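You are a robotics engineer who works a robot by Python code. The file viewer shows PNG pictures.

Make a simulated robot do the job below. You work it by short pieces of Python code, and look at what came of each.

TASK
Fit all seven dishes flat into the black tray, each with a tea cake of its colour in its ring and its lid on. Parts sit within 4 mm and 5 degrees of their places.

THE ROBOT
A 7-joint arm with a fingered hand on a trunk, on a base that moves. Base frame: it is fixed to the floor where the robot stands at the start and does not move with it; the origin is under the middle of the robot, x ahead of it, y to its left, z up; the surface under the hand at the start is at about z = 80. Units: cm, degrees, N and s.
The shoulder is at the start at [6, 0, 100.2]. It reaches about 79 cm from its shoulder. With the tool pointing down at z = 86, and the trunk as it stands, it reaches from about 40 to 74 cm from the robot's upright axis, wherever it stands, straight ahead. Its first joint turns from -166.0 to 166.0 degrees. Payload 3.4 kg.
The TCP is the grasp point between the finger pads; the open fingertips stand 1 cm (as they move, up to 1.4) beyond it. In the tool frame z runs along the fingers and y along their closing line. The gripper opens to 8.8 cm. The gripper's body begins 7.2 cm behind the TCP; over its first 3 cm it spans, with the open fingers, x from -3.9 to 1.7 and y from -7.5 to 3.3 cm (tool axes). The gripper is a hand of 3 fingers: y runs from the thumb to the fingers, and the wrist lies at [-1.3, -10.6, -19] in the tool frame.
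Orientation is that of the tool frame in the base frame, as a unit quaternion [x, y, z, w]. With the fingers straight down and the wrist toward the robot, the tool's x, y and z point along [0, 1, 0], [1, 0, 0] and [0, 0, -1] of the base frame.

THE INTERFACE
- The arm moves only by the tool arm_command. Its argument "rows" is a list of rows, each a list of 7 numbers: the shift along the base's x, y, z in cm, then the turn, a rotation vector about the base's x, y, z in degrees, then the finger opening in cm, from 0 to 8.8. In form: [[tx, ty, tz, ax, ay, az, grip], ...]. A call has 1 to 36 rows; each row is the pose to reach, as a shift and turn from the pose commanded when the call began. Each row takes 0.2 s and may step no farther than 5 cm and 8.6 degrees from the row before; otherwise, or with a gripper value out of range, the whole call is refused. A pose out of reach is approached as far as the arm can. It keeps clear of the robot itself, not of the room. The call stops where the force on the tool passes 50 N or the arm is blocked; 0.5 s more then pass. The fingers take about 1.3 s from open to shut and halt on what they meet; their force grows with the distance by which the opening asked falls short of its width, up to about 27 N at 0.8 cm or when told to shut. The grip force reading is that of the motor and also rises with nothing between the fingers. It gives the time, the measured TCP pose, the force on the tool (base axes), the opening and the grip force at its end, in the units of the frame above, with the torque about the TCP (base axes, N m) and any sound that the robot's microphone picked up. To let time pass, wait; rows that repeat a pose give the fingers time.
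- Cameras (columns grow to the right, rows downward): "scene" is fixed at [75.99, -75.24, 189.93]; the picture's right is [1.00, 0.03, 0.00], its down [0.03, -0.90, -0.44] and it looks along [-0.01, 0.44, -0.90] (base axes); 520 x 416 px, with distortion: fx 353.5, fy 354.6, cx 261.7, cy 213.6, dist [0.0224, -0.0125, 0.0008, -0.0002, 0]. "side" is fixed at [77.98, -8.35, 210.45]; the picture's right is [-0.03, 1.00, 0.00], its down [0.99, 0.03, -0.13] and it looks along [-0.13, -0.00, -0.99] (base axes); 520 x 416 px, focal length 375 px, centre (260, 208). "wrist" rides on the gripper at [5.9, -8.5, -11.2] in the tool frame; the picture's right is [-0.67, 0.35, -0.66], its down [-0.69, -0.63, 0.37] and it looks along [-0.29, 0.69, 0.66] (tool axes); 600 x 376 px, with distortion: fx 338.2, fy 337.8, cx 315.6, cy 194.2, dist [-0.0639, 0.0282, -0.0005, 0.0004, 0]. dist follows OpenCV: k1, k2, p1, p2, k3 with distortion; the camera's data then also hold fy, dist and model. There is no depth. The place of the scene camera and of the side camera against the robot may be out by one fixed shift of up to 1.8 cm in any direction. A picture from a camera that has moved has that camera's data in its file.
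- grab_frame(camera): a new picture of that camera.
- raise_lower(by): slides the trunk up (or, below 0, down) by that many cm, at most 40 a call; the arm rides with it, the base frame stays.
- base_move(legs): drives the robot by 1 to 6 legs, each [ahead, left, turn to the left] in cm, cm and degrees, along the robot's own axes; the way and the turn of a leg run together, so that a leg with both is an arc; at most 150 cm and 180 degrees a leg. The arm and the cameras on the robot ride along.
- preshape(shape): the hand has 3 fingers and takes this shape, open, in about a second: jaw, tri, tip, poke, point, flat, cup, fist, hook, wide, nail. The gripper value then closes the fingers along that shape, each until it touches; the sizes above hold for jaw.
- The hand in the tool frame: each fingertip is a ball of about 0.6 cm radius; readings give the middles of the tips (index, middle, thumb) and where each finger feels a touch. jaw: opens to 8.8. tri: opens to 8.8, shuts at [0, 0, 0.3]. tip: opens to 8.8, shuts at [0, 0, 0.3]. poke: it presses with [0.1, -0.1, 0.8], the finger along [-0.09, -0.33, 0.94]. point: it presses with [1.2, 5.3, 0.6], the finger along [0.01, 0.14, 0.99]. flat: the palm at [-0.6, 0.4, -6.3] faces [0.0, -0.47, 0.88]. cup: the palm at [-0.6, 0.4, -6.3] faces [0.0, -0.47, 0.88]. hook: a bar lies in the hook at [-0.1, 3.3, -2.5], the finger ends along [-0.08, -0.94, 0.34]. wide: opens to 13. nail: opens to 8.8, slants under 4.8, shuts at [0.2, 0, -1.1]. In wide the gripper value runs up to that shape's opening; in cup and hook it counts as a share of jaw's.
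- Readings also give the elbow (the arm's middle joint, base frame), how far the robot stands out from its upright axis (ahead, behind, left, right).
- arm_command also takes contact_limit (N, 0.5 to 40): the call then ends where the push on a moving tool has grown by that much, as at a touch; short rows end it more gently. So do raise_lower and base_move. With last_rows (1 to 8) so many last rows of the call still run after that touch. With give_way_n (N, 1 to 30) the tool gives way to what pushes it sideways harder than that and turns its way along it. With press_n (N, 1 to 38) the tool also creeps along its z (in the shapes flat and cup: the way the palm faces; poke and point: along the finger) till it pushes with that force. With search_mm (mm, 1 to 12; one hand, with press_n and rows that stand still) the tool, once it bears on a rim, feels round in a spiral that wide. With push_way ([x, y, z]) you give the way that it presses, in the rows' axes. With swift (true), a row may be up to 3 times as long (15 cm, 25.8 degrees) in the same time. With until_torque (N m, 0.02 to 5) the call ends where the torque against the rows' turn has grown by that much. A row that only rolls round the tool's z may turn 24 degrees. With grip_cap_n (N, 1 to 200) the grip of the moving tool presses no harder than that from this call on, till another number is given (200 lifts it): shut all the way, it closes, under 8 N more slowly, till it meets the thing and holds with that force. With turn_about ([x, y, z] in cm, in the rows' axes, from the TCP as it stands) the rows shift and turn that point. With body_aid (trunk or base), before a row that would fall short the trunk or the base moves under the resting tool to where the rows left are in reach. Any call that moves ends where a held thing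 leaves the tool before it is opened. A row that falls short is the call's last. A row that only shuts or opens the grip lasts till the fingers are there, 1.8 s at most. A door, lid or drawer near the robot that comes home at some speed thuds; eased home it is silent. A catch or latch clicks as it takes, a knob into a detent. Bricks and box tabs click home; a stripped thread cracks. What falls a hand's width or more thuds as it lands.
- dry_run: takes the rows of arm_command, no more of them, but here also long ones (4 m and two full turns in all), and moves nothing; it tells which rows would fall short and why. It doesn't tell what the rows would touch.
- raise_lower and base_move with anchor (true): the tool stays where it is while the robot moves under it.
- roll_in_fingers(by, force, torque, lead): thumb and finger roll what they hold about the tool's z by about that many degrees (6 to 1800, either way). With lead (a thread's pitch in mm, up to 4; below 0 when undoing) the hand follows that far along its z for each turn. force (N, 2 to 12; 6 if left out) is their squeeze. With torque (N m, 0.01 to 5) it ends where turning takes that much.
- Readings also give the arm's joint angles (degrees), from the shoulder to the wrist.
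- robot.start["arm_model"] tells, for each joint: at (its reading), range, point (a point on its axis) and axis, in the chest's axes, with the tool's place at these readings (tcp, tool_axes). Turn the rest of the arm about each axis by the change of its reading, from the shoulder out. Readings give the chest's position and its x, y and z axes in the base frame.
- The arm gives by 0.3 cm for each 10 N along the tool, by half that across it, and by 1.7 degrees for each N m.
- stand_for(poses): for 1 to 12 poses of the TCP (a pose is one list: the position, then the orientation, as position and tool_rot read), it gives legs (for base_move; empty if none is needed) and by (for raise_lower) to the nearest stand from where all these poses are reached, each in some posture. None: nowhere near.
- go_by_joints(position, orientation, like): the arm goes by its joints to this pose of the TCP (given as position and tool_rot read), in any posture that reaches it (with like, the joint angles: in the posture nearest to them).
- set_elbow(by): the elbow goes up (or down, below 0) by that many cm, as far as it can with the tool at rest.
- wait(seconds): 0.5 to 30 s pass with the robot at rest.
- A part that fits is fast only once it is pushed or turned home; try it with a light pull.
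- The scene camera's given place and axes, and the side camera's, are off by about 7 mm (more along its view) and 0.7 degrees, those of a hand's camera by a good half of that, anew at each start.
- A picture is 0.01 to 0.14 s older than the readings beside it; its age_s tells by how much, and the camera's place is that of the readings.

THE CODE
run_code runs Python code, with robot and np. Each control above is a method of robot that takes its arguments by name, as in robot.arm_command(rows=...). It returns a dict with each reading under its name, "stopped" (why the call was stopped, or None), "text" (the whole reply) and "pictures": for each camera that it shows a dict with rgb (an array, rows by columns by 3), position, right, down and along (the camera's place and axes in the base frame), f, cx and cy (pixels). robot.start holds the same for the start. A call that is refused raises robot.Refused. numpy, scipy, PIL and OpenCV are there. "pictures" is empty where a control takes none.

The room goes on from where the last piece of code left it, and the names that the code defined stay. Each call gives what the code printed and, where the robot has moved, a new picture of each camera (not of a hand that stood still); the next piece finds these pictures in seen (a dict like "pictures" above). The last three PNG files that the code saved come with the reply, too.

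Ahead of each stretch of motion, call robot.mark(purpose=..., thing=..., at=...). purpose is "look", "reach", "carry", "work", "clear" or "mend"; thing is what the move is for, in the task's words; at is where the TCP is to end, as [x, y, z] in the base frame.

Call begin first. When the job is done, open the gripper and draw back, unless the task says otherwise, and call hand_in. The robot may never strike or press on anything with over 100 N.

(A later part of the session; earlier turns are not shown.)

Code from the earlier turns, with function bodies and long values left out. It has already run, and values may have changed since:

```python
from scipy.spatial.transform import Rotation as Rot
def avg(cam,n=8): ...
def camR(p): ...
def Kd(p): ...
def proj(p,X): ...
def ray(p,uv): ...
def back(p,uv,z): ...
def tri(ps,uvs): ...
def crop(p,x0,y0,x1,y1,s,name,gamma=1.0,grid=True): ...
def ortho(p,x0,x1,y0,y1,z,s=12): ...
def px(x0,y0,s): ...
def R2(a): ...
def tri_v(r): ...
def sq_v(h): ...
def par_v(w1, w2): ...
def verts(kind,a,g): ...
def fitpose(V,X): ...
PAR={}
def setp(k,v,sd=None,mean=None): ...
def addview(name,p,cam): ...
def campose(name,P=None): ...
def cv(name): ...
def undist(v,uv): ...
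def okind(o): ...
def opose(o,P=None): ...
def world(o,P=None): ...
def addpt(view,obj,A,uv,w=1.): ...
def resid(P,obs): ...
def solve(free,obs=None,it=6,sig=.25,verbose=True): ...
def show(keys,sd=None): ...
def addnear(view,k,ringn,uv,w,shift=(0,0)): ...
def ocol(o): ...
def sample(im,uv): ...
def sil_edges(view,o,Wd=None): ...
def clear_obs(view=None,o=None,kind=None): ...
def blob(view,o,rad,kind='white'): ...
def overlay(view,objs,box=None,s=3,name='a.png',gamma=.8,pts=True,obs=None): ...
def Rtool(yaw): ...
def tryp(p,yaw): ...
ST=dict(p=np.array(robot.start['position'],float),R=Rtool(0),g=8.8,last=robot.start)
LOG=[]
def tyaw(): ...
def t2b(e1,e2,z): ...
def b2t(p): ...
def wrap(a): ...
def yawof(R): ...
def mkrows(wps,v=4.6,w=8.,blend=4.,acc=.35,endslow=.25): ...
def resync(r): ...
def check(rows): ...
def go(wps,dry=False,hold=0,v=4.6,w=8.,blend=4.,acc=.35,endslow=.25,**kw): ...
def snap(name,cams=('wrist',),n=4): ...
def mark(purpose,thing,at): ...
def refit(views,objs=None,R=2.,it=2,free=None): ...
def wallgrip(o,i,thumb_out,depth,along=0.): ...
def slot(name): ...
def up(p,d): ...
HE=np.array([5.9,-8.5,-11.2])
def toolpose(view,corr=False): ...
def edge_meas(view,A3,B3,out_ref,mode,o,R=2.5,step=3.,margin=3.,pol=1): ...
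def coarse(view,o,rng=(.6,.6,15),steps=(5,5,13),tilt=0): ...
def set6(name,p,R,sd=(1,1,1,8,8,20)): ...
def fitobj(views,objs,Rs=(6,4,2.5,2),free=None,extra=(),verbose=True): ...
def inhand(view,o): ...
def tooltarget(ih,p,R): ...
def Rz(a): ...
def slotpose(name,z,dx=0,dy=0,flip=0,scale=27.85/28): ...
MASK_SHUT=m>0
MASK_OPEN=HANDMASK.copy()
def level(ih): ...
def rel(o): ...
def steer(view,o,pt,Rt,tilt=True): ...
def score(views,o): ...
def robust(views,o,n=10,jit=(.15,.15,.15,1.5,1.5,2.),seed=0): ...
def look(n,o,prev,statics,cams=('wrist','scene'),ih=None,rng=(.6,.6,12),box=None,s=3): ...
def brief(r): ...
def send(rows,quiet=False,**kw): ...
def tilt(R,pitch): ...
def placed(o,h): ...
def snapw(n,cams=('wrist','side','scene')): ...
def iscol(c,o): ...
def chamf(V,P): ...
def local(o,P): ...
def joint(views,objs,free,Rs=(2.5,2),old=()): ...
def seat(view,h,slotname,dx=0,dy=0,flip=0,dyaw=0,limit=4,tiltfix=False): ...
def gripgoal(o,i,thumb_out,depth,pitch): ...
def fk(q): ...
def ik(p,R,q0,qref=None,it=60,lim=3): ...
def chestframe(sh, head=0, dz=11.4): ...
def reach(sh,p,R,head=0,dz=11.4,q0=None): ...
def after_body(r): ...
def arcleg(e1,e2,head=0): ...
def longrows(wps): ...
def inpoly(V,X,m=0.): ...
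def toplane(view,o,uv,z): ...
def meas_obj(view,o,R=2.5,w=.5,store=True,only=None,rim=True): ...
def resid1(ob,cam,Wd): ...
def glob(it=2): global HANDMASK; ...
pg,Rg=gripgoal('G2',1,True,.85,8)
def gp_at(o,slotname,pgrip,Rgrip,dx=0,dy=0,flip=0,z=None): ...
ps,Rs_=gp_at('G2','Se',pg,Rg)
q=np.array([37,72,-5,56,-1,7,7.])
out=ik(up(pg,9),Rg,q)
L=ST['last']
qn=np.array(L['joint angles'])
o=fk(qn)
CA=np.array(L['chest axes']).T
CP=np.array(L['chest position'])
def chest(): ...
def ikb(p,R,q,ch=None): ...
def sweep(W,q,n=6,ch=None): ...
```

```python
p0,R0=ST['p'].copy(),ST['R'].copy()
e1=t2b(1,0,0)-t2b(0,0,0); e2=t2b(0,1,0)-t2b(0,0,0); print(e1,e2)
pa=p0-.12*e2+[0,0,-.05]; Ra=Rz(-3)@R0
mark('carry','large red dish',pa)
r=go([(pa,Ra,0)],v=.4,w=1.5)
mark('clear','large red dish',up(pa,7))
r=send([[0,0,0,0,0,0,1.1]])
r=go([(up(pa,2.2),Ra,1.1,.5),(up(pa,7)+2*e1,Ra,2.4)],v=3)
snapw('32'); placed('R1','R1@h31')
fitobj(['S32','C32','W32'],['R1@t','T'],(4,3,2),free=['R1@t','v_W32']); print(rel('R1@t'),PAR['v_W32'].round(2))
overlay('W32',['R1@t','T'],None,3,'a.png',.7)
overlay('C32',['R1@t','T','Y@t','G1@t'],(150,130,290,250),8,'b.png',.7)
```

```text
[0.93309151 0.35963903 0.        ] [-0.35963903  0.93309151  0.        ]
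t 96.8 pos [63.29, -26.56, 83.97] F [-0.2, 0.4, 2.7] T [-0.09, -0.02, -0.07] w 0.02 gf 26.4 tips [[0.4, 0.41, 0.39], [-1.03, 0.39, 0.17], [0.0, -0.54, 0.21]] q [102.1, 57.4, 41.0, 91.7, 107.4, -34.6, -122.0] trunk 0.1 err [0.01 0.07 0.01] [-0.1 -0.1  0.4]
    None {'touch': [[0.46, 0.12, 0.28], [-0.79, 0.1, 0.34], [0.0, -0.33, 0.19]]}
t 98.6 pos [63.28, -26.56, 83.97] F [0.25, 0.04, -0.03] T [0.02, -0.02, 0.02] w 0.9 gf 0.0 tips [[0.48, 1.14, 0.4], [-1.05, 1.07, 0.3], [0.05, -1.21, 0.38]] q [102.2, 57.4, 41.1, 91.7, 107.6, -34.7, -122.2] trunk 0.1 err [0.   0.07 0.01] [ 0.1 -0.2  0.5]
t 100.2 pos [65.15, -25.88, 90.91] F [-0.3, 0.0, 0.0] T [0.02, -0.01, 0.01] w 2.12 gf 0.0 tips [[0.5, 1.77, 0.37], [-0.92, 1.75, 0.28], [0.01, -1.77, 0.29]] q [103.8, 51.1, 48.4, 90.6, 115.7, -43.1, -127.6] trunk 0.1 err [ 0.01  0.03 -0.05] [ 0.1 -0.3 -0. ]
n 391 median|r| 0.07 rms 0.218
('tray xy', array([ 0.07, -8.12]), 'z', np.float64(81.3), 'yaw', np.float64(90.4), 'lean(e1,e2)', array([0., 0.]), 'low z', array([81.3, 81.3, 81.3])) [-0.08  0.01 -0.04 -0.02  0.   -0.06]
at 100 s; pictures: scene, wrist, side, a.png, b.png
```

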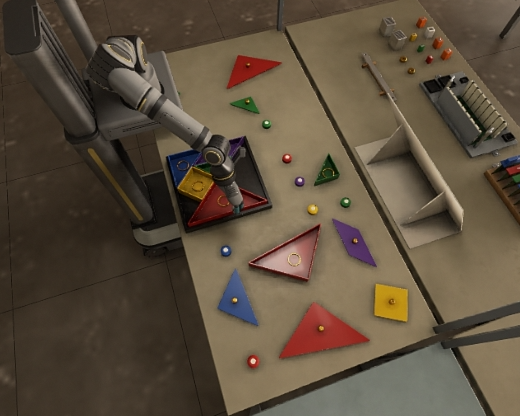

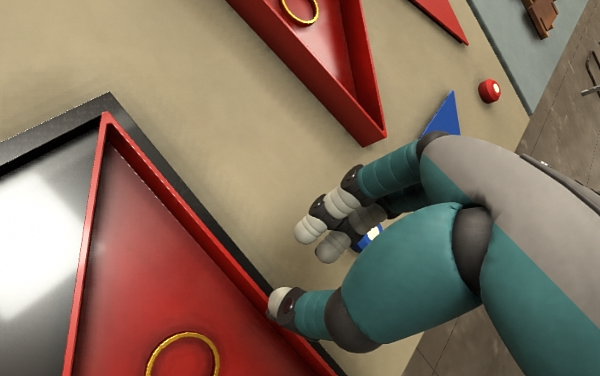

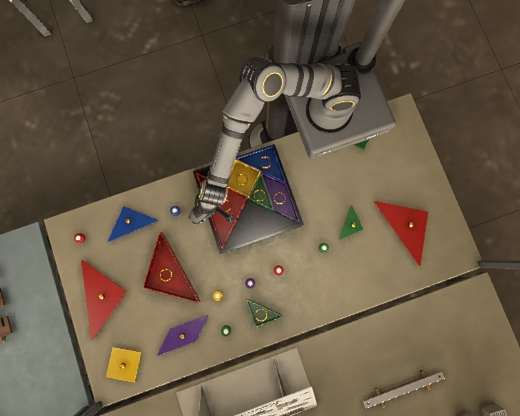

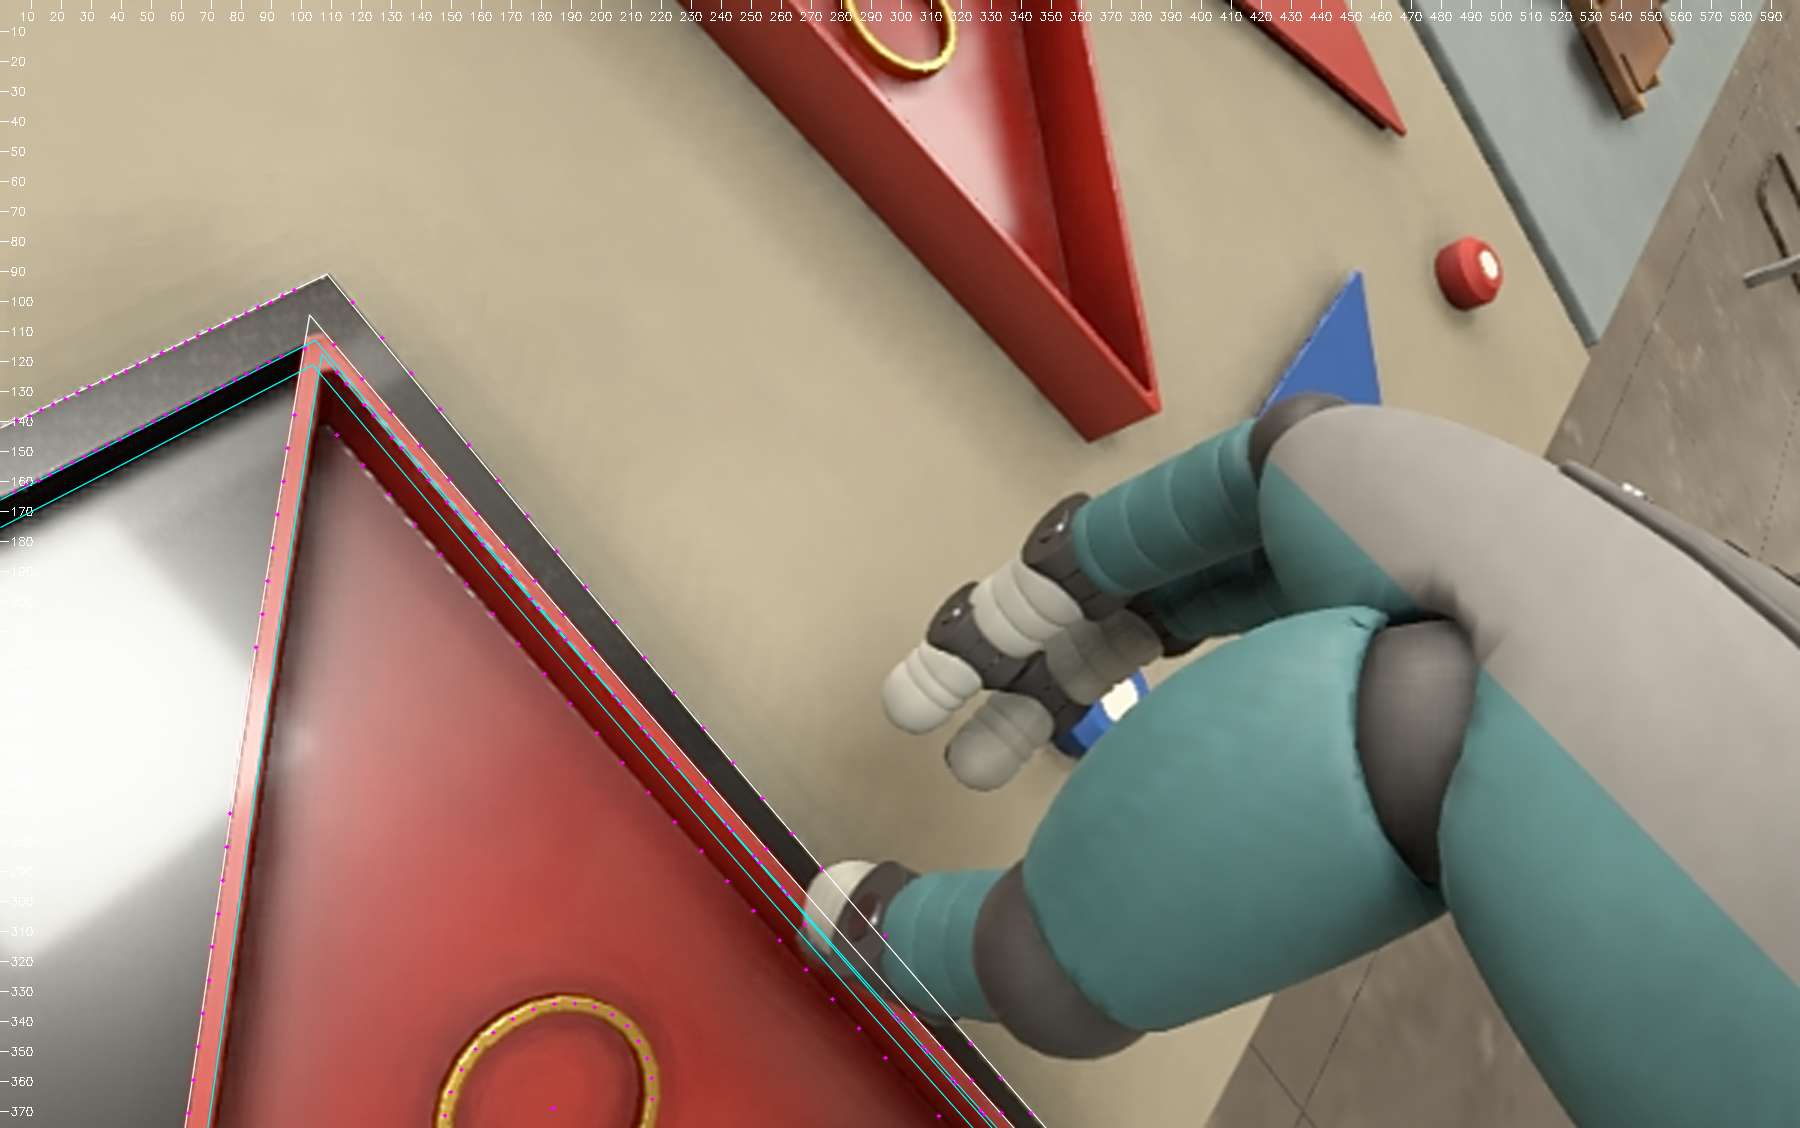

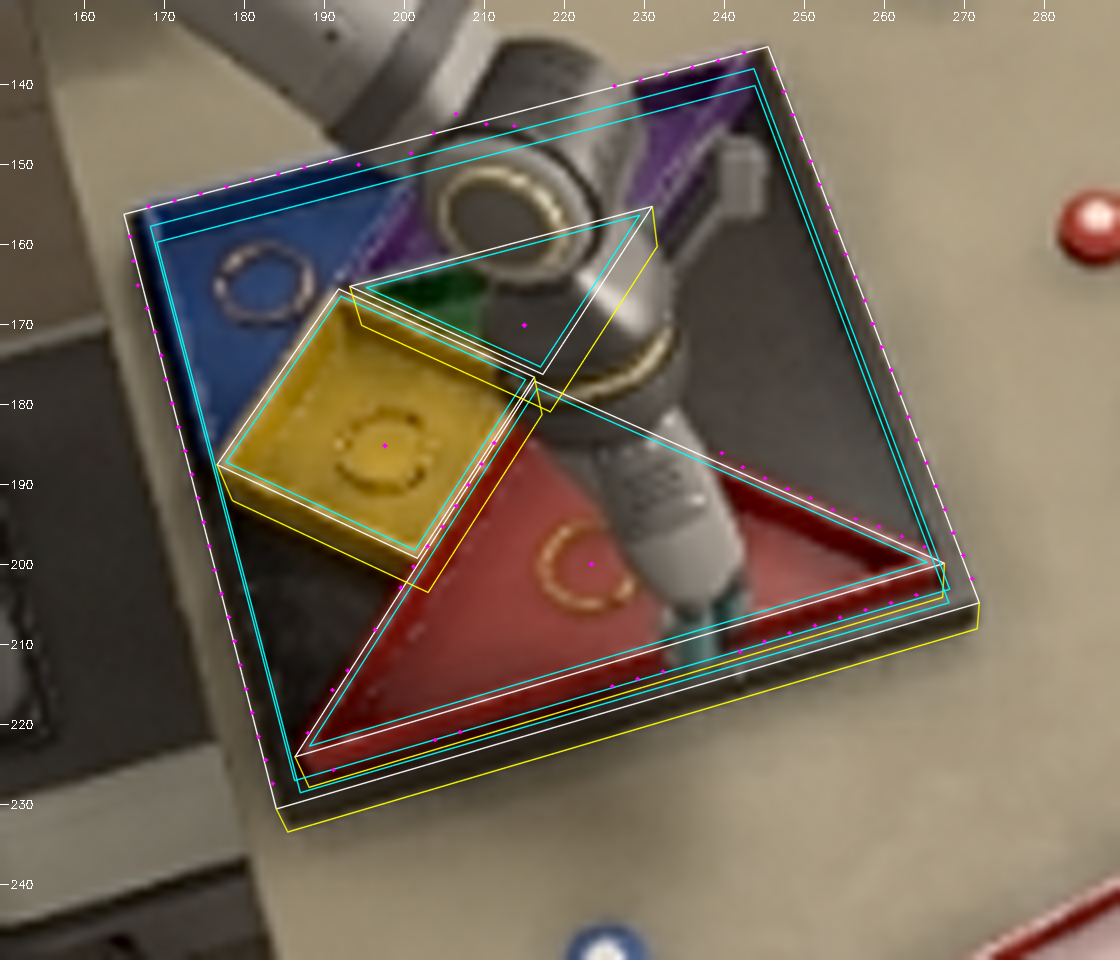

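```python
qn=np.array(ST['last']['joint angles']); qe=ikb(up(pg,6),Rg,[37,72,-5,56,-1,7,7])[0]; print(qe.round())
CP,CA=chest()
for t in np.linspace(0,1,11):
    o=fk(qn+(qe-qn)*t); p=CP+CA@o[0]; R=CA@o[1]
    print(round(t,1),b2t(p[:2]).round(1),p[2].round(1),'z axis',R[:,2].round(2),'cam z',(p+R@HE)[2].round(1))
```

```text
[33. 64. -8. 59. -0. 13. 10.]
0.0 [  2.4 -13.9] 90.9 z axis [-0.14  0.21 -0.97] cam z 103.8
0.1 [  4.8 -17.4] 90.5 z axis [-0.06  0.08 -1.  ] cam z 102.3
0.2 [  8.2 -19.9] 90.6 z axis [ 0.04 -0.04 -1.  ] cam z 101.4
0.3 [ 12.3 -21.4] 91.0 z axis [ 0.15 -0.11 -0.98] cam z 100.9
0.4 [ 17.  -21.5] 91.3 z axis [ 0.24 -0.14 -0.96] cam z 100.5
0.5 [ 21.8 -20.4] 91.5 z axis [ 0.32 -0.13 -0.94] cam z 100.2
0.6 [ 26.2 -18.1] 91.2 z axis [ 0.35 -0.08 -0.93] cam z 99.9
0.7 [ 30.  -15.2] 90.6 z axis [ 0.34 -0.03 -0.94] cam z 99.5
0.8 [ 33. -12.] 89.7 z axis [ 0.28  0.   -0.96] cam z 99.2
0.9 [35.1 -9. ] 89.0 z axis [ 0.21 -0.   -0.98] cam z 98.8
1.0 [36.7 -6.6] 88.7 z axis [ 0.13 -0.05 -0.99] cam z 98.6
at 100 s; pictures: none, as the robot has not moved
```

```python
def gobj(p,R,like):
    r=robot.go_by_joints(position=[float(x) for x in p],orientation=[float(x) for x in Rot.from_matrix(R).as_quat()],like=[float(x) for x in like])
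    ST['p']=np.array(p,float); ST['R']=R.copy(); ST['last']=r; LOG.append({k:v for k,v in r.items() if k!='pictures'}); brief(r); return r
mark('reach','small green dish',pg)
r=gobj(up(pg,5.5),Rg,qe)
HANDMASK=MASK_OPEN
snapw('33')
old=PAR['G2'].copy()
fitobj(['W33'],['G2'],(8,5,3,2),free=['v_W33']); print(PAR['v_W33'].round(2))
overlay('W33',['G2'],None,3,'a.png',.7)
print(ST['last']['text'][:900])
```

```text
t 103.0 pos [94.85, -6.72, 88.25] F [0.4, -0.3, 0.4] T [0.01, -0.01, -0.01] w 2.13 gf 0.0 tips [[0.5, 1.77, 0.37], [-0.95, 1.81, 0.34], [0.01, -1.77, 0.29]] q [32.4, 65.1, -9.2, 58.1, 2.1, 12.4, 9.3] trunk 0.1 err [ 0.12 -0.03  0.06] [ 0.1 -0.1 -0.1]
n 164 median|r| 0.067 rms 0.077
[-0.12 -0.16 -0.02  0.02  0.04 -0.06]
t: 103.0
position: [94.85, -6.72, 88.25]
tool_rot: [0.83, 0.554, 0.04, 0.058]
force: [0.4, -0.3, 0.4]
ft_torque: [0.01, -0.01, -0.01]
grip_width: 2.13
grasp_force: 0.0
shape: jaw
fingertips: [[0.5, 1.77, 0.37], [-0.95, 1.81, 0.34], [0.01, -1.77, 0.29]]
joint angles: [32.4, 65.1, -9.2, 58.1, 2.1, 12.4, 9.3]
elbow: [55.69, 6.49, 119.55]
trunk travel left (down, up): [-58.9, 0.1]
robot x, y, heading: [25.33, 9.58, 21.5]
stands out: [62.1, 26.1, 28.0, 44.7]
chest position: [25.62, 9.42, 111.44]
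chest axes: [[0.9308, 0.3657, 0.0], [-0.3657, 0.9307, 0.0002], [0.0, -0.0002, 1.0]]
at 103 s; pictures: scene, wrist, side, a.png
```

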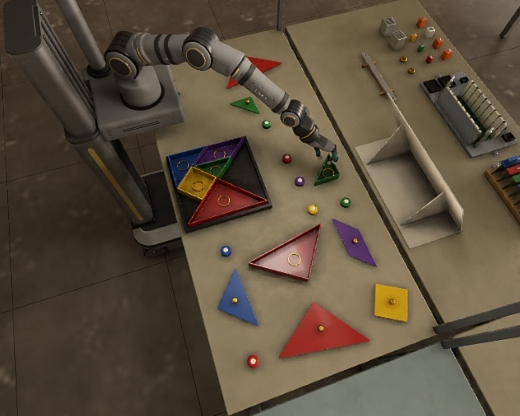

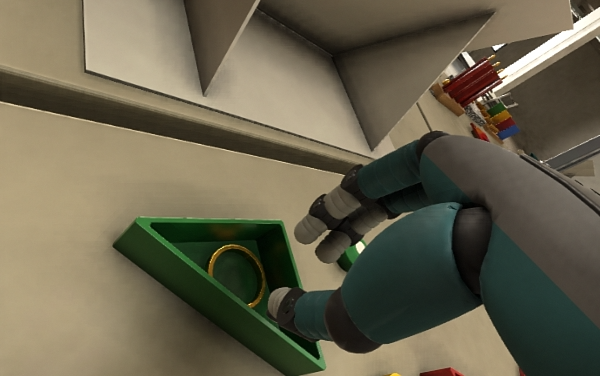

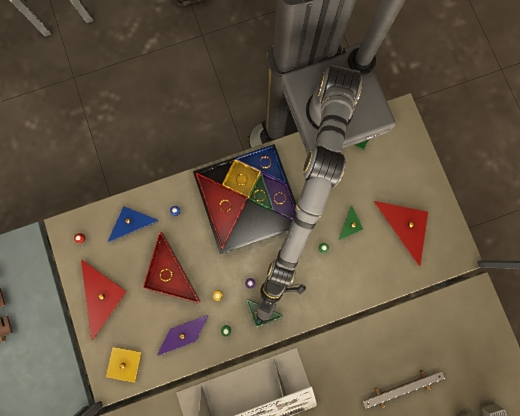

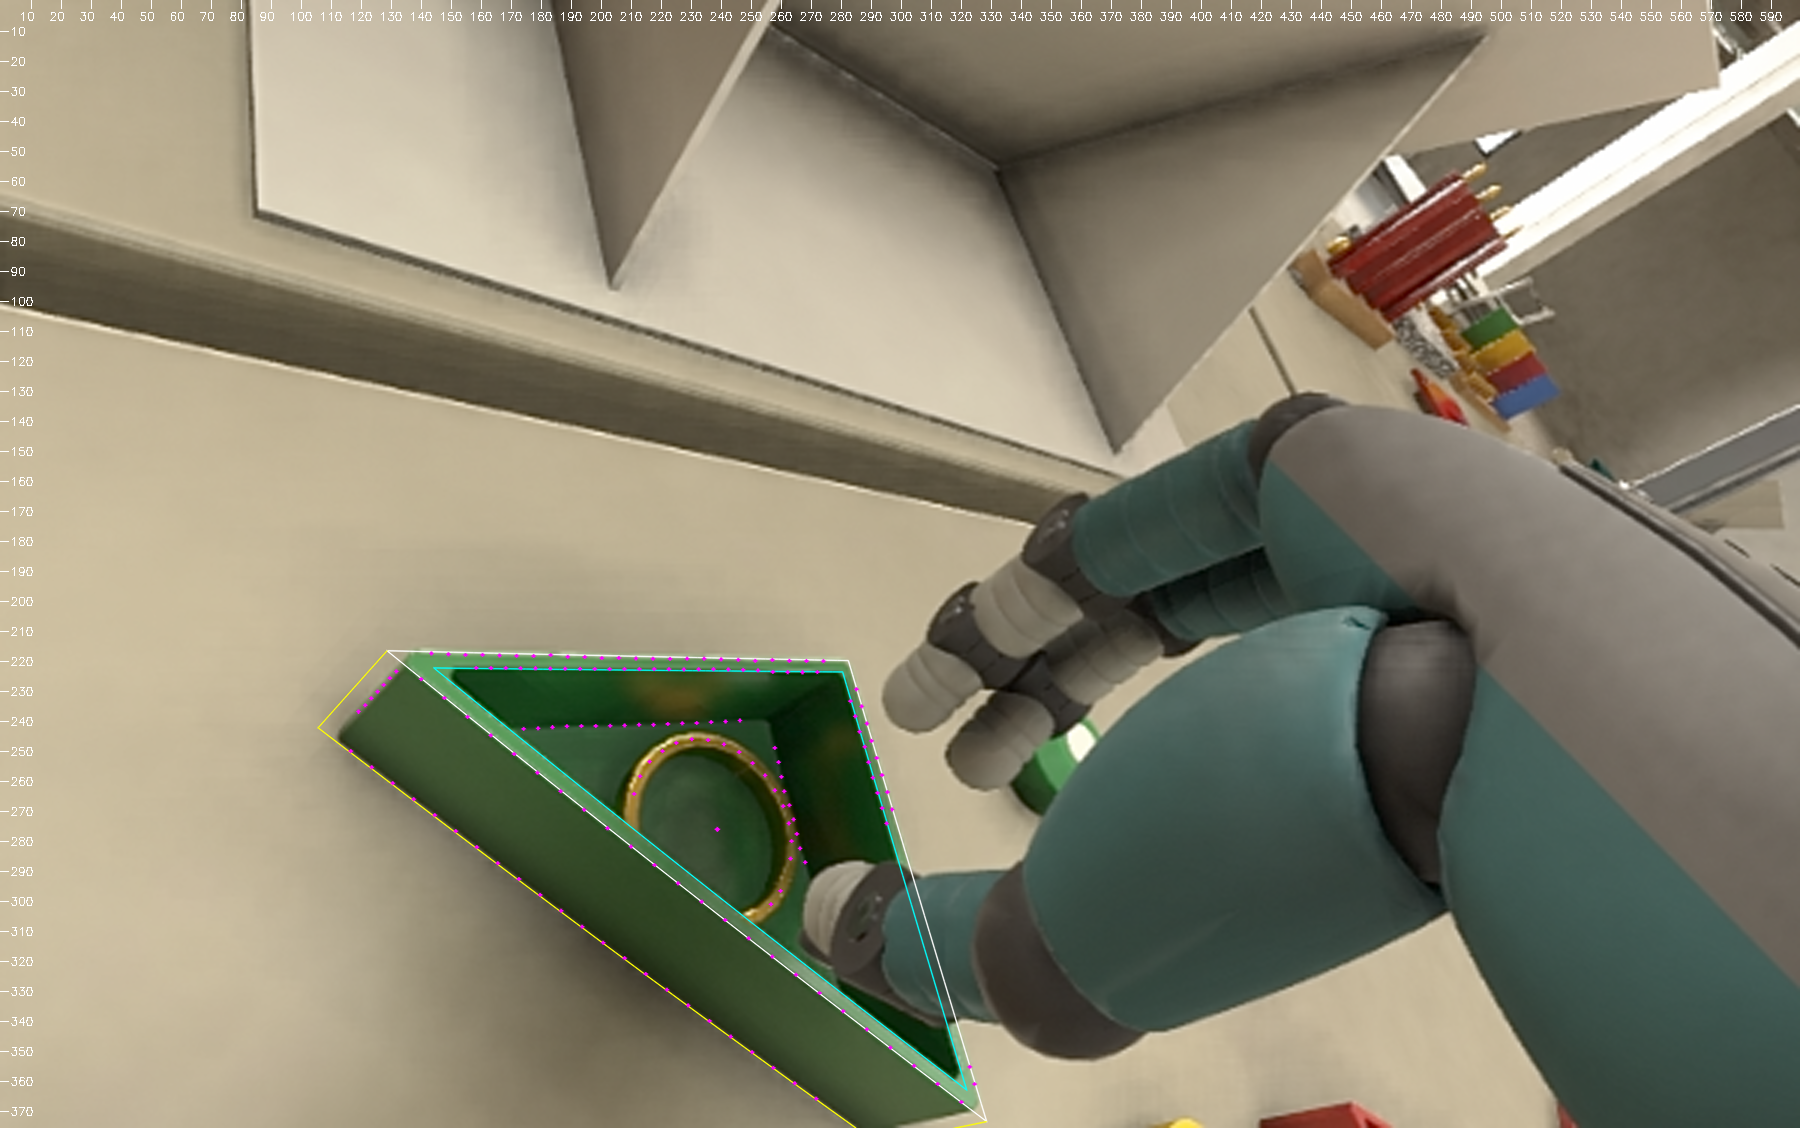

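```python
off=toolpose('W33',True)[0]-ST['p']; print('seen-cmd',off.round(2))
pc=pg-off*[1,1,.5]
ps,Rs_=gp_at('G2','Se',pg,Rg,dx=-1.5,dy=.15)
W=[(pc,Rg,2.4),(up(pg,5.5),Rg,0),(up(ps,4.6),Rz(5)@Rs_,0),(up(ps,2),Rz(5)@Rs_,0),(ps+1.5*e1,Rz(5)@Rs_,0)]
t=robot.dry_run(rows=longrows(W))['text']; print(t)
if 'every row' in t:
    r=go([(pc,Rg,2.4)],v=2.2,contact_limit=6)
    if not r['stopped']:
        r=send([[0,0,0,0,0,0,0]]*2)
        HANDMASK=MASK_SHUT
        snapw('34',('wrist',)); set6('G2@h34',*opose('G2')); robust(['W34'],'G2@h34',4); print(rel('G2@h34'),rel('G2'))
        overlay('W34',['G2@h34'],None,2,'a.png',.7)
```

```text
seen-cmd [ 0.13  0.11 -0.09]
every row is in reach
fingertips at the last pose, as now bent (base frame): [[49.3, -23.8, 83.8], [49.9, -25.1, 83.9], [46.3, -25.8, 83.4]]
t 106.0 pos [94.57, -6.76, 82.77] F [0.8, 0.7, 0.1] T [0.0, -0.03, 0.01] w 2.13 gf 0.0 tips [[0.5, 1.77, 0.37], [-0.95, 1.81, 0.34], [0.01, -1.77, 0.29]] q [32.4, 73.1, -9.8, 54.2, 2.5, 8.4, 10.2] trunk 0.1 err [-0.03  0.05  0.04] [-0.1 -0.1  0.1]
t 107.6 pos [94.57, -6.76, 82.74] F [0.09, 0.15, 0.13] T [-0.03, -0.03, -0.01] w 0.0 gf 27.6 tips [[0.44, 0.09, 0.27], [-0.75, 0.6, 0.33], [-0.18, -0.54, 0.23]] q [32.4, 73.2, -9.8, 54.2, 2.5, 8.4, 10.2] trunk 0.1 err [-0.03  0.05  0.01] [-0.1 -0.1  0.1]
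    None {'touch': [[0.44, -0.11, 0.33], [-0.76, 0.35, 0.29], [-0.12, -0.24, 0.3]]}
G2@h34 scores [29, 22, 11, 10]
('tray xy', array([38.37, -7.51]), 'z', np.float64(80.22), 'yaw', np.float64(-24.2), 'lean(e1,e2)', array([ 9.8, -7.4]), 'low z', array([79.39, 81.14, 80.48])) ('tray xy', array([38.58, -8.41]), 'z', np.float64(80.08), 'yaw', np.float64(-43.6), 'lean(e1,e2)', array([0., 0.]), 'low z', array([80.08, 80.08, 80.08]))
at 108 s; pictures: scene, wrist, side, a.png
```

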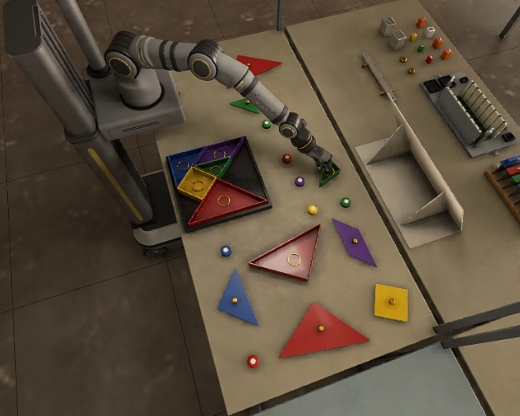

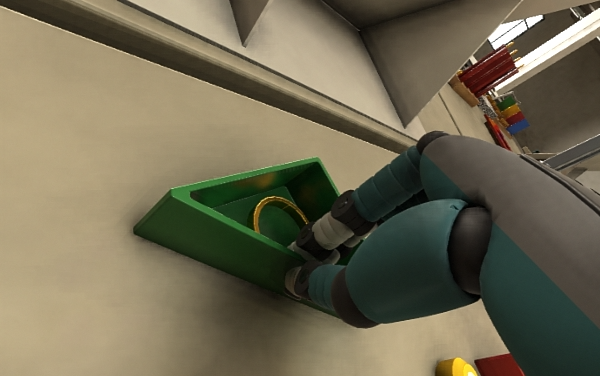

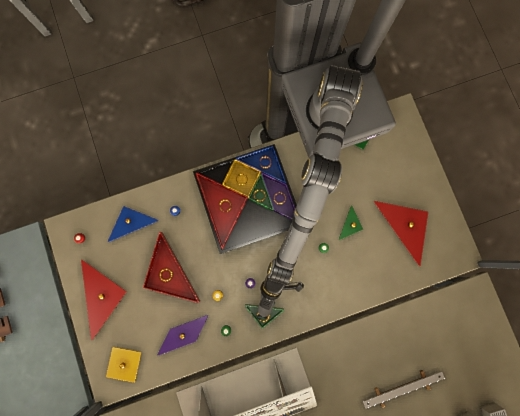

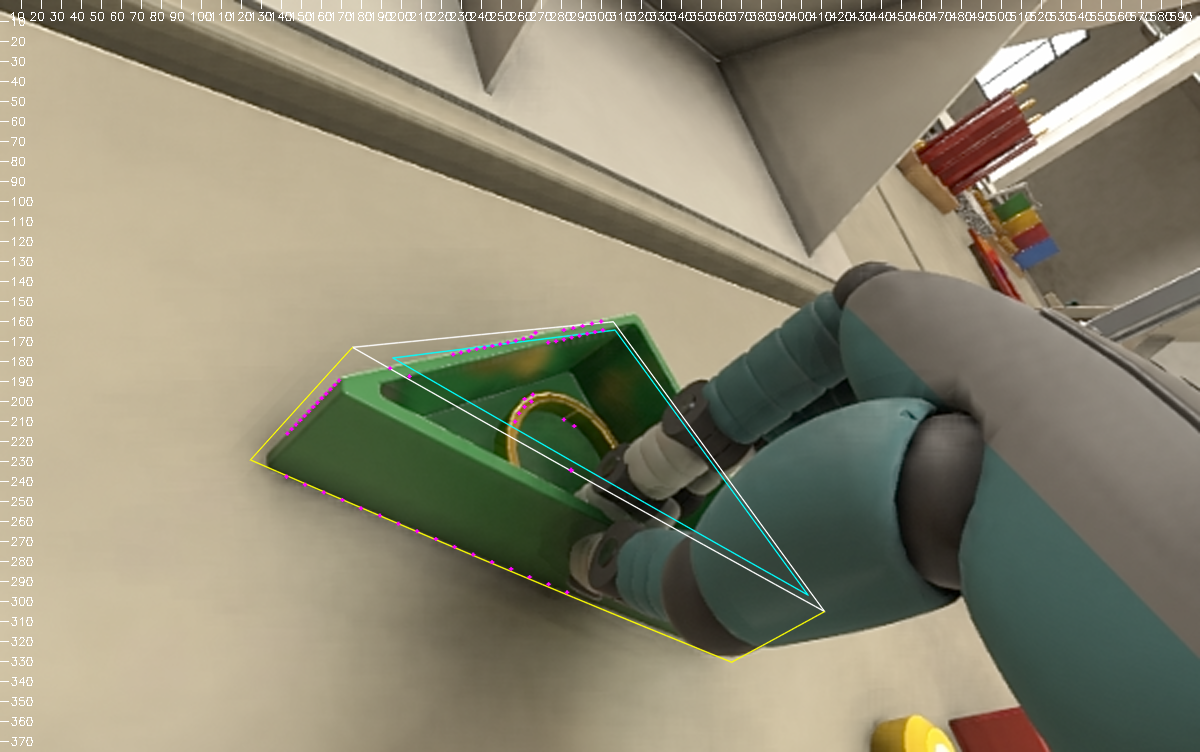

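```python
p,R=opose('G2'); tp=toolpose('W34')[0]
PAR['v_W34'][:]=PAR['v_W33']
Rr=Rz(20); set6('G2@h34',np.r_[(tp+Rr@(p-tp))[:2],p[2]],Rr@R)
coarse('W34','G2@h34',(.6,.6,10),(7,7,11)); robust(['W34'],'G2@h34',6); print(rel('G2@h34'))
ih=inhand('W34','G2@h34'); Rl=Rtool(0)@ih[1]; print(ih[0].round(2),np.degrees(np.arctan2(Rl[1,0]-Rl[0,1],Rl[0,0]+Rl[1,1])).round(1),np.degrees(Rl[:2,2]).round(1))
overlay('W34',['G2@h34'],None,2,'a.png',.7)
```

```text
G2@h34 scores [95, 95, 95, 95, 95, 95]
('tray xy', array([38.9 , -7.79]), 'z', np.float64(80.08), 'yaw', np.float64(-25.4), 'lean(e1,e2)', array([ 0.3, -0.1]), 'low z', array([80.06, 80.09, 80.1 ]))
[0.74 2.15 2.87] 18.3 [8.3 0.1]
at 108 s; pictures: a.png
```

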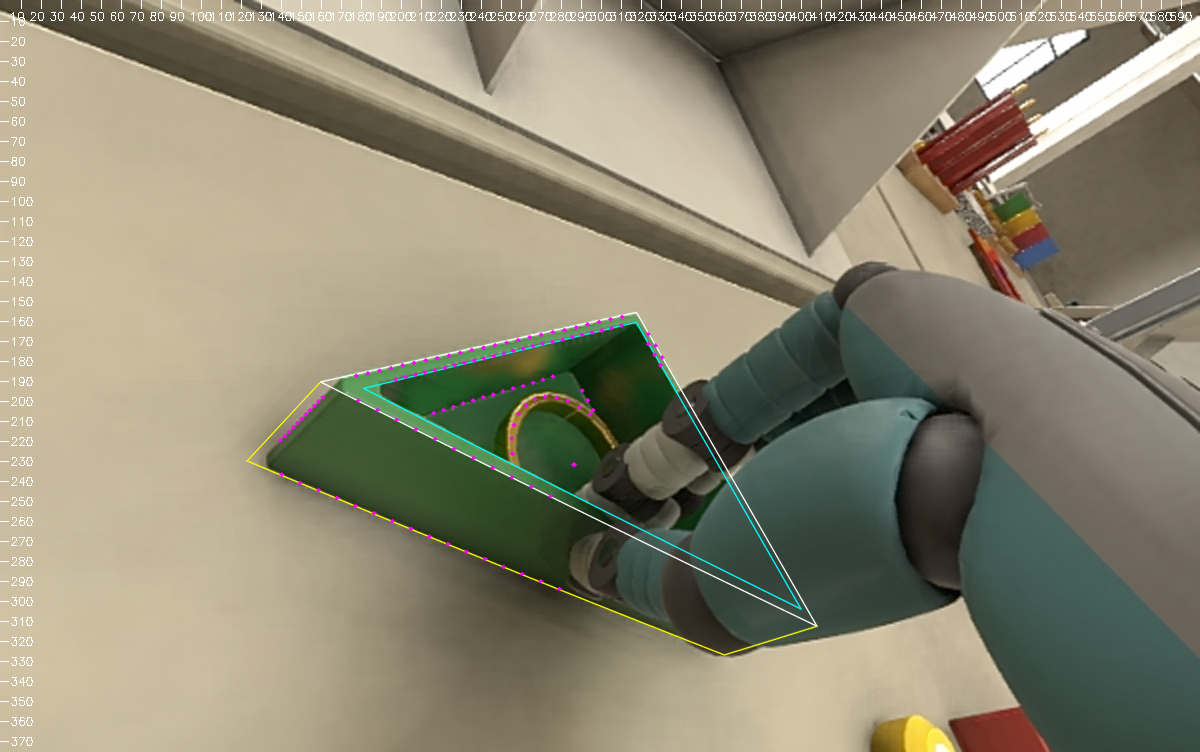

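```python
pt,Rt=slotpose('Se',85.7,-1.0,.15)
ph,Rh=tooltarget(ih,pt,Rt); print(b2t(ph[:2]),ph[2],yawof(Rh)-tyaw())
p0,R0=ST['p'].copy(),ST['R'].copy()
W=[(up(p0,6.5),R0,0,4),(up(ph,.8)+2*e1,Rh,0,1.5),(ph,Rh,0)]
go(W,dry=True)
mark('carry','small green dish',ph)
r=go(W,v=3.6,w=5,hold=2)
h=look('35','G2','34',['T','Y@t','R1@t'],cams=('wrist','scene'),rng=(.6,.6,25))
```

```text
[-14.69079826  -6.72498885] 88.22600310954496 -18.25989857171024
15 every row is in reach
t 113.5 pos [46.81, -25.03, 88.28] F [0.07, -0.05, -0.81] T [-0.01, 0.03, -0.02] w 0.0 gf 27.1 tips [[0.45, 0.39, 0.38], [-0.96, 0.57, 0.23], [0.07, -0.48, 0.17]] q [104.8, 39.0, -3.1, 108.3, -115.8, -54.4, 41.8] trunk 0.1 err [-0.07  0.26  0.05] [-0.1  0.3  0.1]
    None {'touch': [[0.51, 0.13, 0.28], [-0.95, 0.17, 0.22], [0.09, -0.01, 0.2]]}
n 291 median|r| 0.116 rms 0.183
v_W35 [ 0.17 -0.17 -0.08  0.38 -0.02  0.16] 
G2@h35 scores [97, 97, 96, 96, 85]
tray xy [-12.29  -7.43] z 85.59 yaw -19.8 lean(e1,e2) [ 4.9 -1.8] low z [85.22 85.85 85.84]
in hand [0.   2.14 3.04] yaw -1.5 lean(y,x) [12.9 -0.5]  tcp seen-cmd [-0.04  0.1   0.08]
at 113 s; pictures: scene, wrist, side, a.png
```

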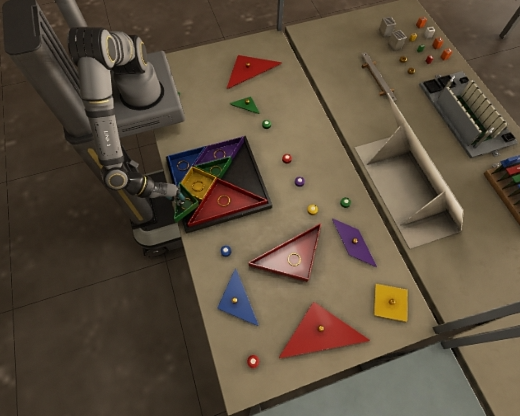

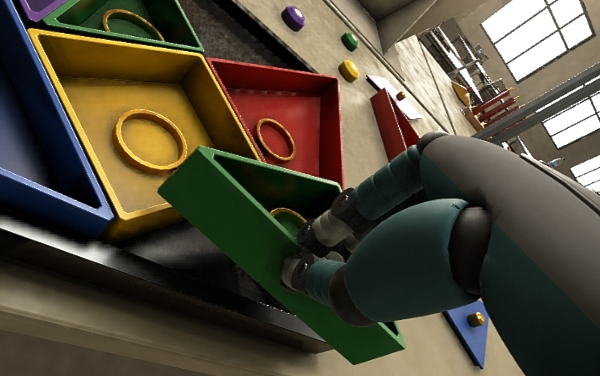

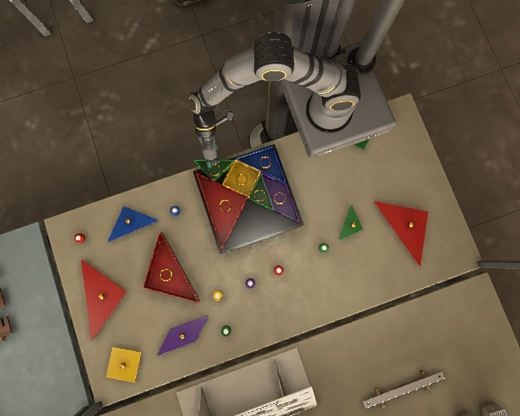

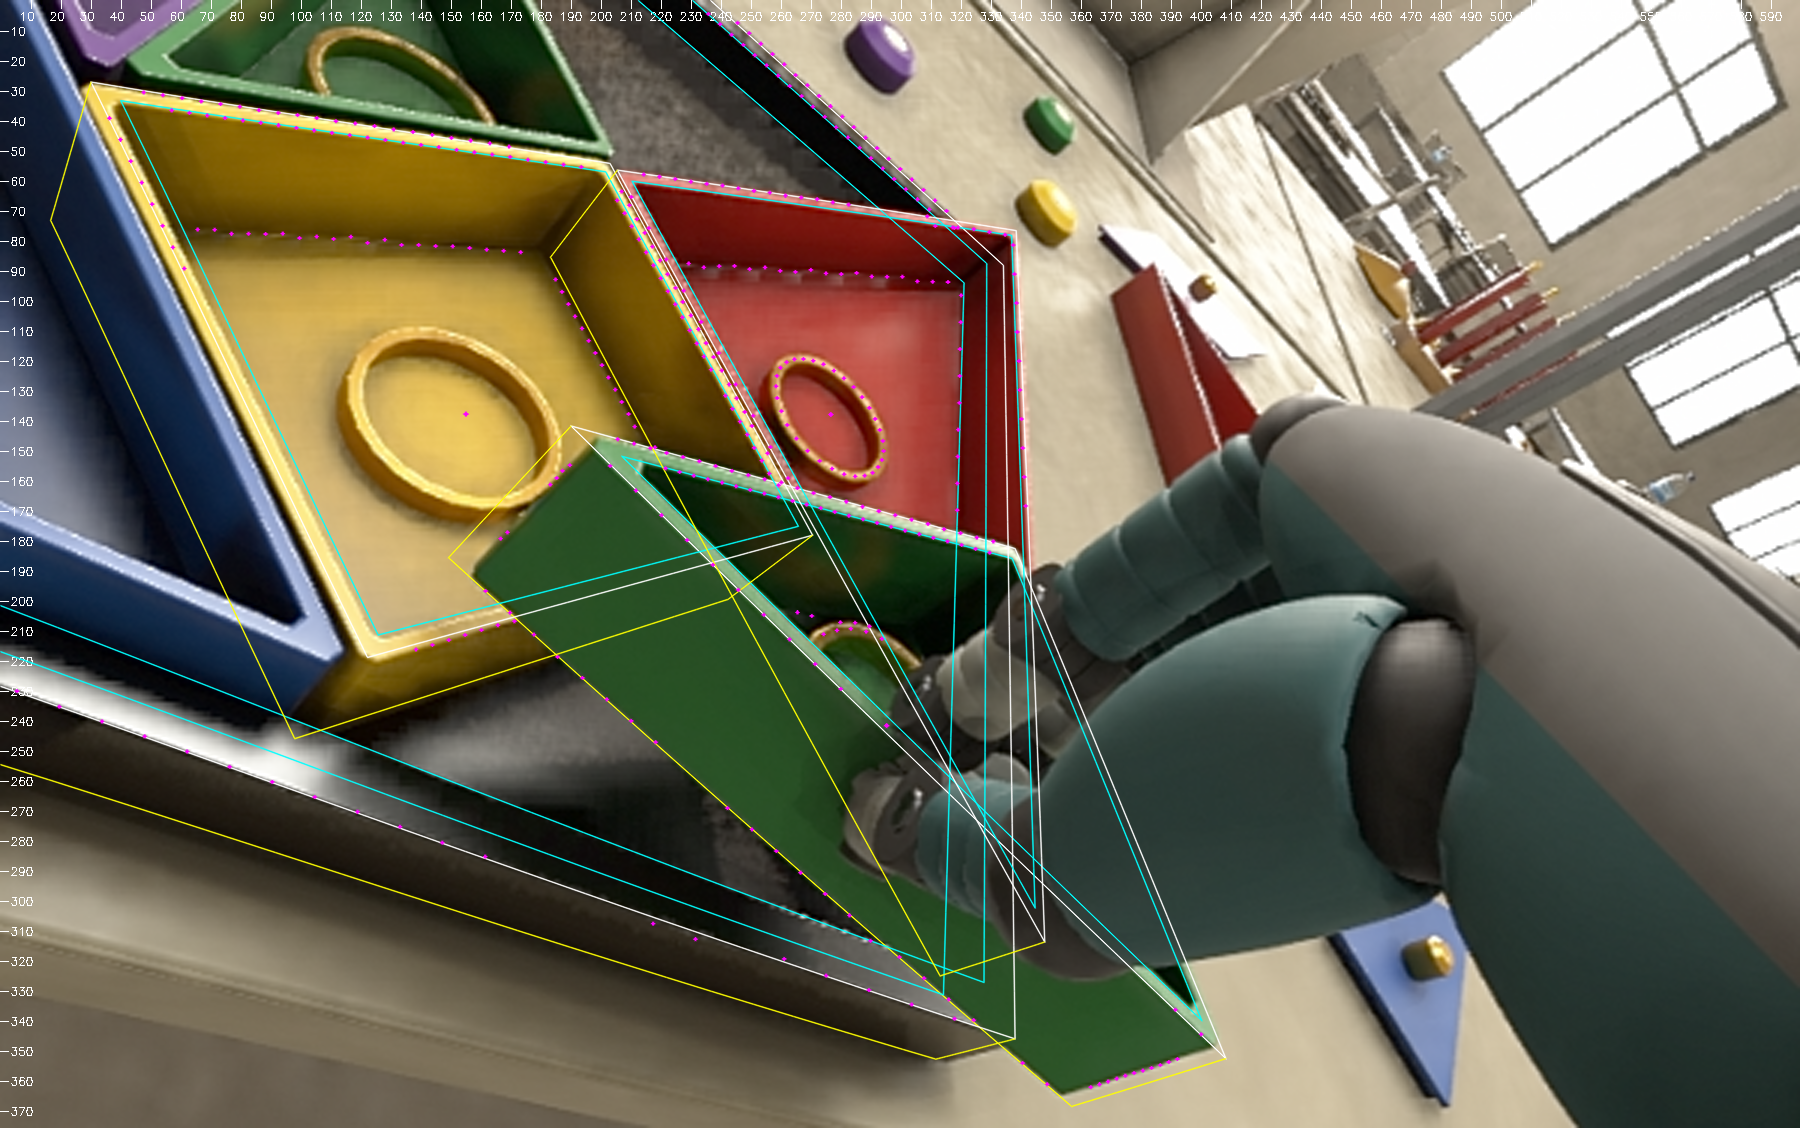

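```python
free=['Y@t','B@t','G1@t','R1@t','v_W35']
fitobj(['W35'],['T','Y@t','B@t','G1@t','R1@t'],(3,2),free=free)
fitobj(['S33','C33'],['Y@t','B@t','G1@t','R1@t','P@t'],(2,),free=[] if 0 else ['P@t'])
for o in ['Y@t','B@t','G1@t','R1@t','P@t']: print(o,rel(o)[1],rel(o)[5])
print(PAR['v_W35'].round(2))
robust(['W35','C35'],'G2@h35',3); print(rel('G2@h35'))
overlay('W35',['T','Y@t','B@t','G1@t','R1@t'],(0,0,400,376),3,'a.png',.7)
```

```text
n 483 median|r| 0.061 rms 0.123
n 292 median|r| 0.147 rms 0.367
Y@t [-7.01  0.23] -134.4
B@t [-10.02   9.91] 134.9
G1@t [0.34 4.13] -90.3
R1@t [-0.07 -8.  ] 90.5
P@t [ 3.18 10.5 ] -1.3
[ 0.01 -0.07  0.04  0.13 -0.04  0.03]
G2@h35 scores [99, 99, 99]
('tray xy', array([-12.23,  -7.39]), 'z', np.float64(85.41), 'yaw', np.float64(-19.6), 'lean(e1,e2)', array([ 4.6, -1.9]), 'low z', array([85.06, 85.68, 85.62]))
at 113 s; pictures: a.png
```

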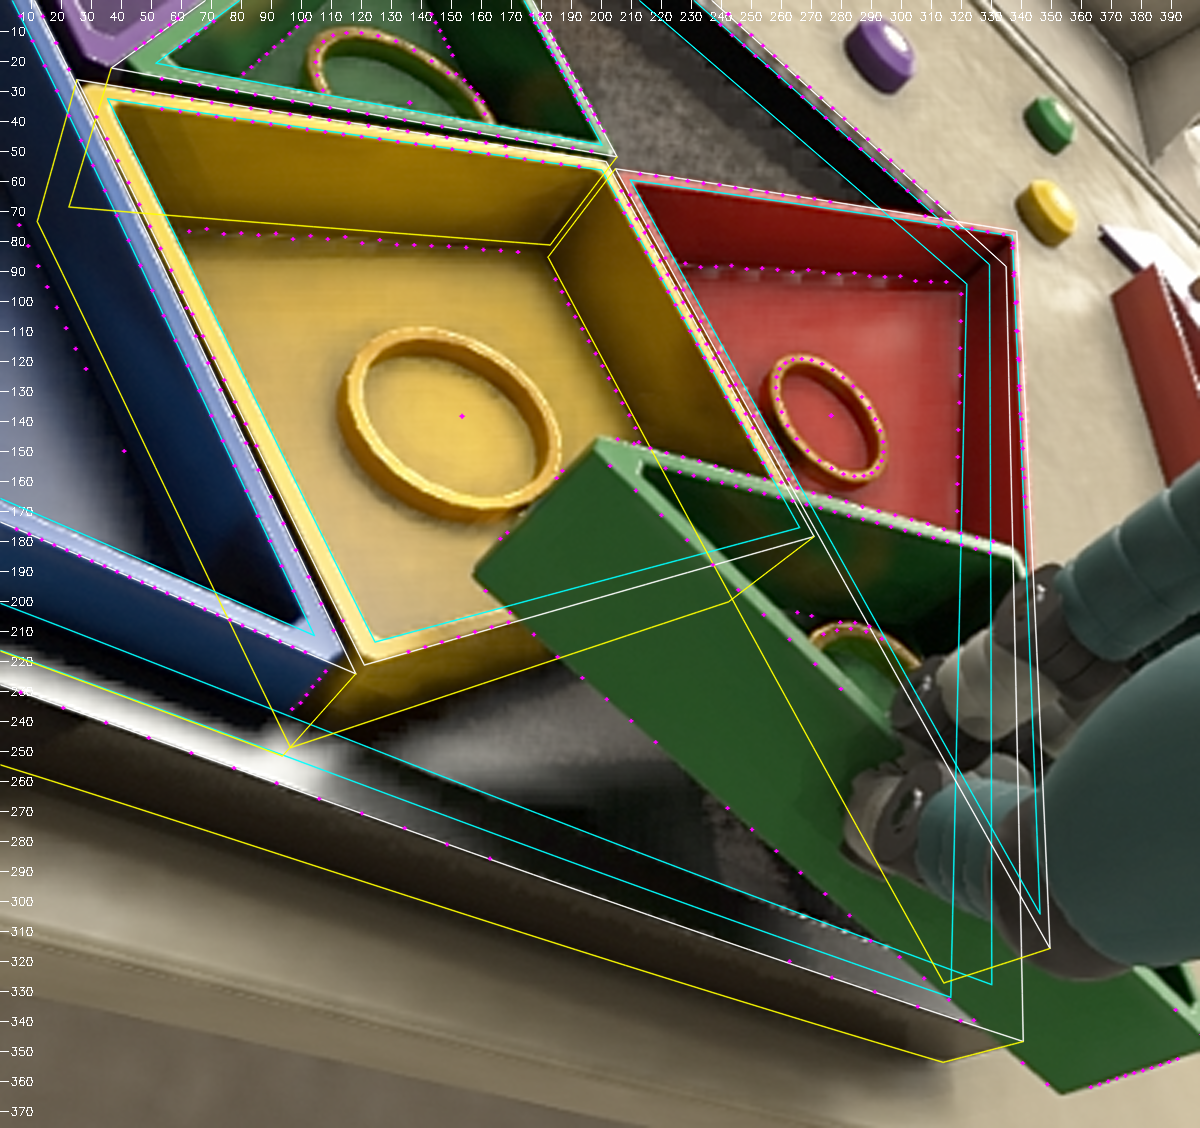

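```python
pP=t2b(3.6,10.43,0); setp('P@t',[pP[0],pP[1],PAR['P@t'][2]+ (1.3 if abs(PAR['P@t'][2])>7 else np.radians(1.3))]); print(rel('P@t'))
pt,Rt=slotpose('Se',83.05,-0.9,.15)
p1,R1_=steer('W35','G2@h35',pt,Rt,tilt=True)
p0=ST['p'].copy(); print((p1-p0).round(2))
W=[(np.r_[(p1-.4*e1)[:2],p0[2]-.3],R1_,0,.6),(p1,R1_,0)]
go(W,dry=True)
mark('carry','small green dish',p1)
r=go(W,v=1.2,w=4,hold=2,contact_limit=5)
h=look('36','G2','35',['T','Y@t','R1@t','B@t','G1@t'],cams=('wrist','scene'),rng=(.4,.4,12))
```

```text
('tray xy', array([ 3.6 , 10.43]), 'z', np.float64(81.3), 'yaw', np.float64(-0.0), 'lean(e1,e2)', array([0., 0.]), 'low z', array([81.3, 81.3, 81.3, 81.3]))
[ 0.04 -0.27 -2.59]
6 every row is in reach
t 116.2 pos [46.87, -25.8, 85.65] F [0.14, -0.27, -0.16] T [0.0, 0.02, 0.02] w 0.0 gf 26.9 tips [[0.53, 0.32, 0.35], [-1.19, 0.56, 0.29], [-0.17, -0.44, 0.1]] q [105.3, 53.1, -3.4, 90.5, -125.8, -69.9, 35.5] trunk 0.1 err [-0.05 -0.24  0.01] [-0.1 -0.1  0.1]
    None {'touch': [[0.52, 0.08, 0.38], [-1.16, 0.35, 0.32], [-0.14, -0.11, 0.16]]}
n 376 median|r| 0.138 rms 0.206
v_W36 [-0.04 -0.03 -0.    0.04 -0.18 -0.06] 
G2@h36 scores [100, 100, 100, 100, 99]
tray xy [-12.21  -7.  ] z 83.01 yaw 6.9 lean(e1,e2) [ 2.2 -1. ] low z [82.87 83.25 82.96]
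in hand [0.12 2.   3.09] yaw 5.5 lean(y,x) [15.4 -1.4]  tcp seen-cmd [-0.05 -0.21 -0.09]
at 116 s; pictures: scene, wrist, side, a.png
```

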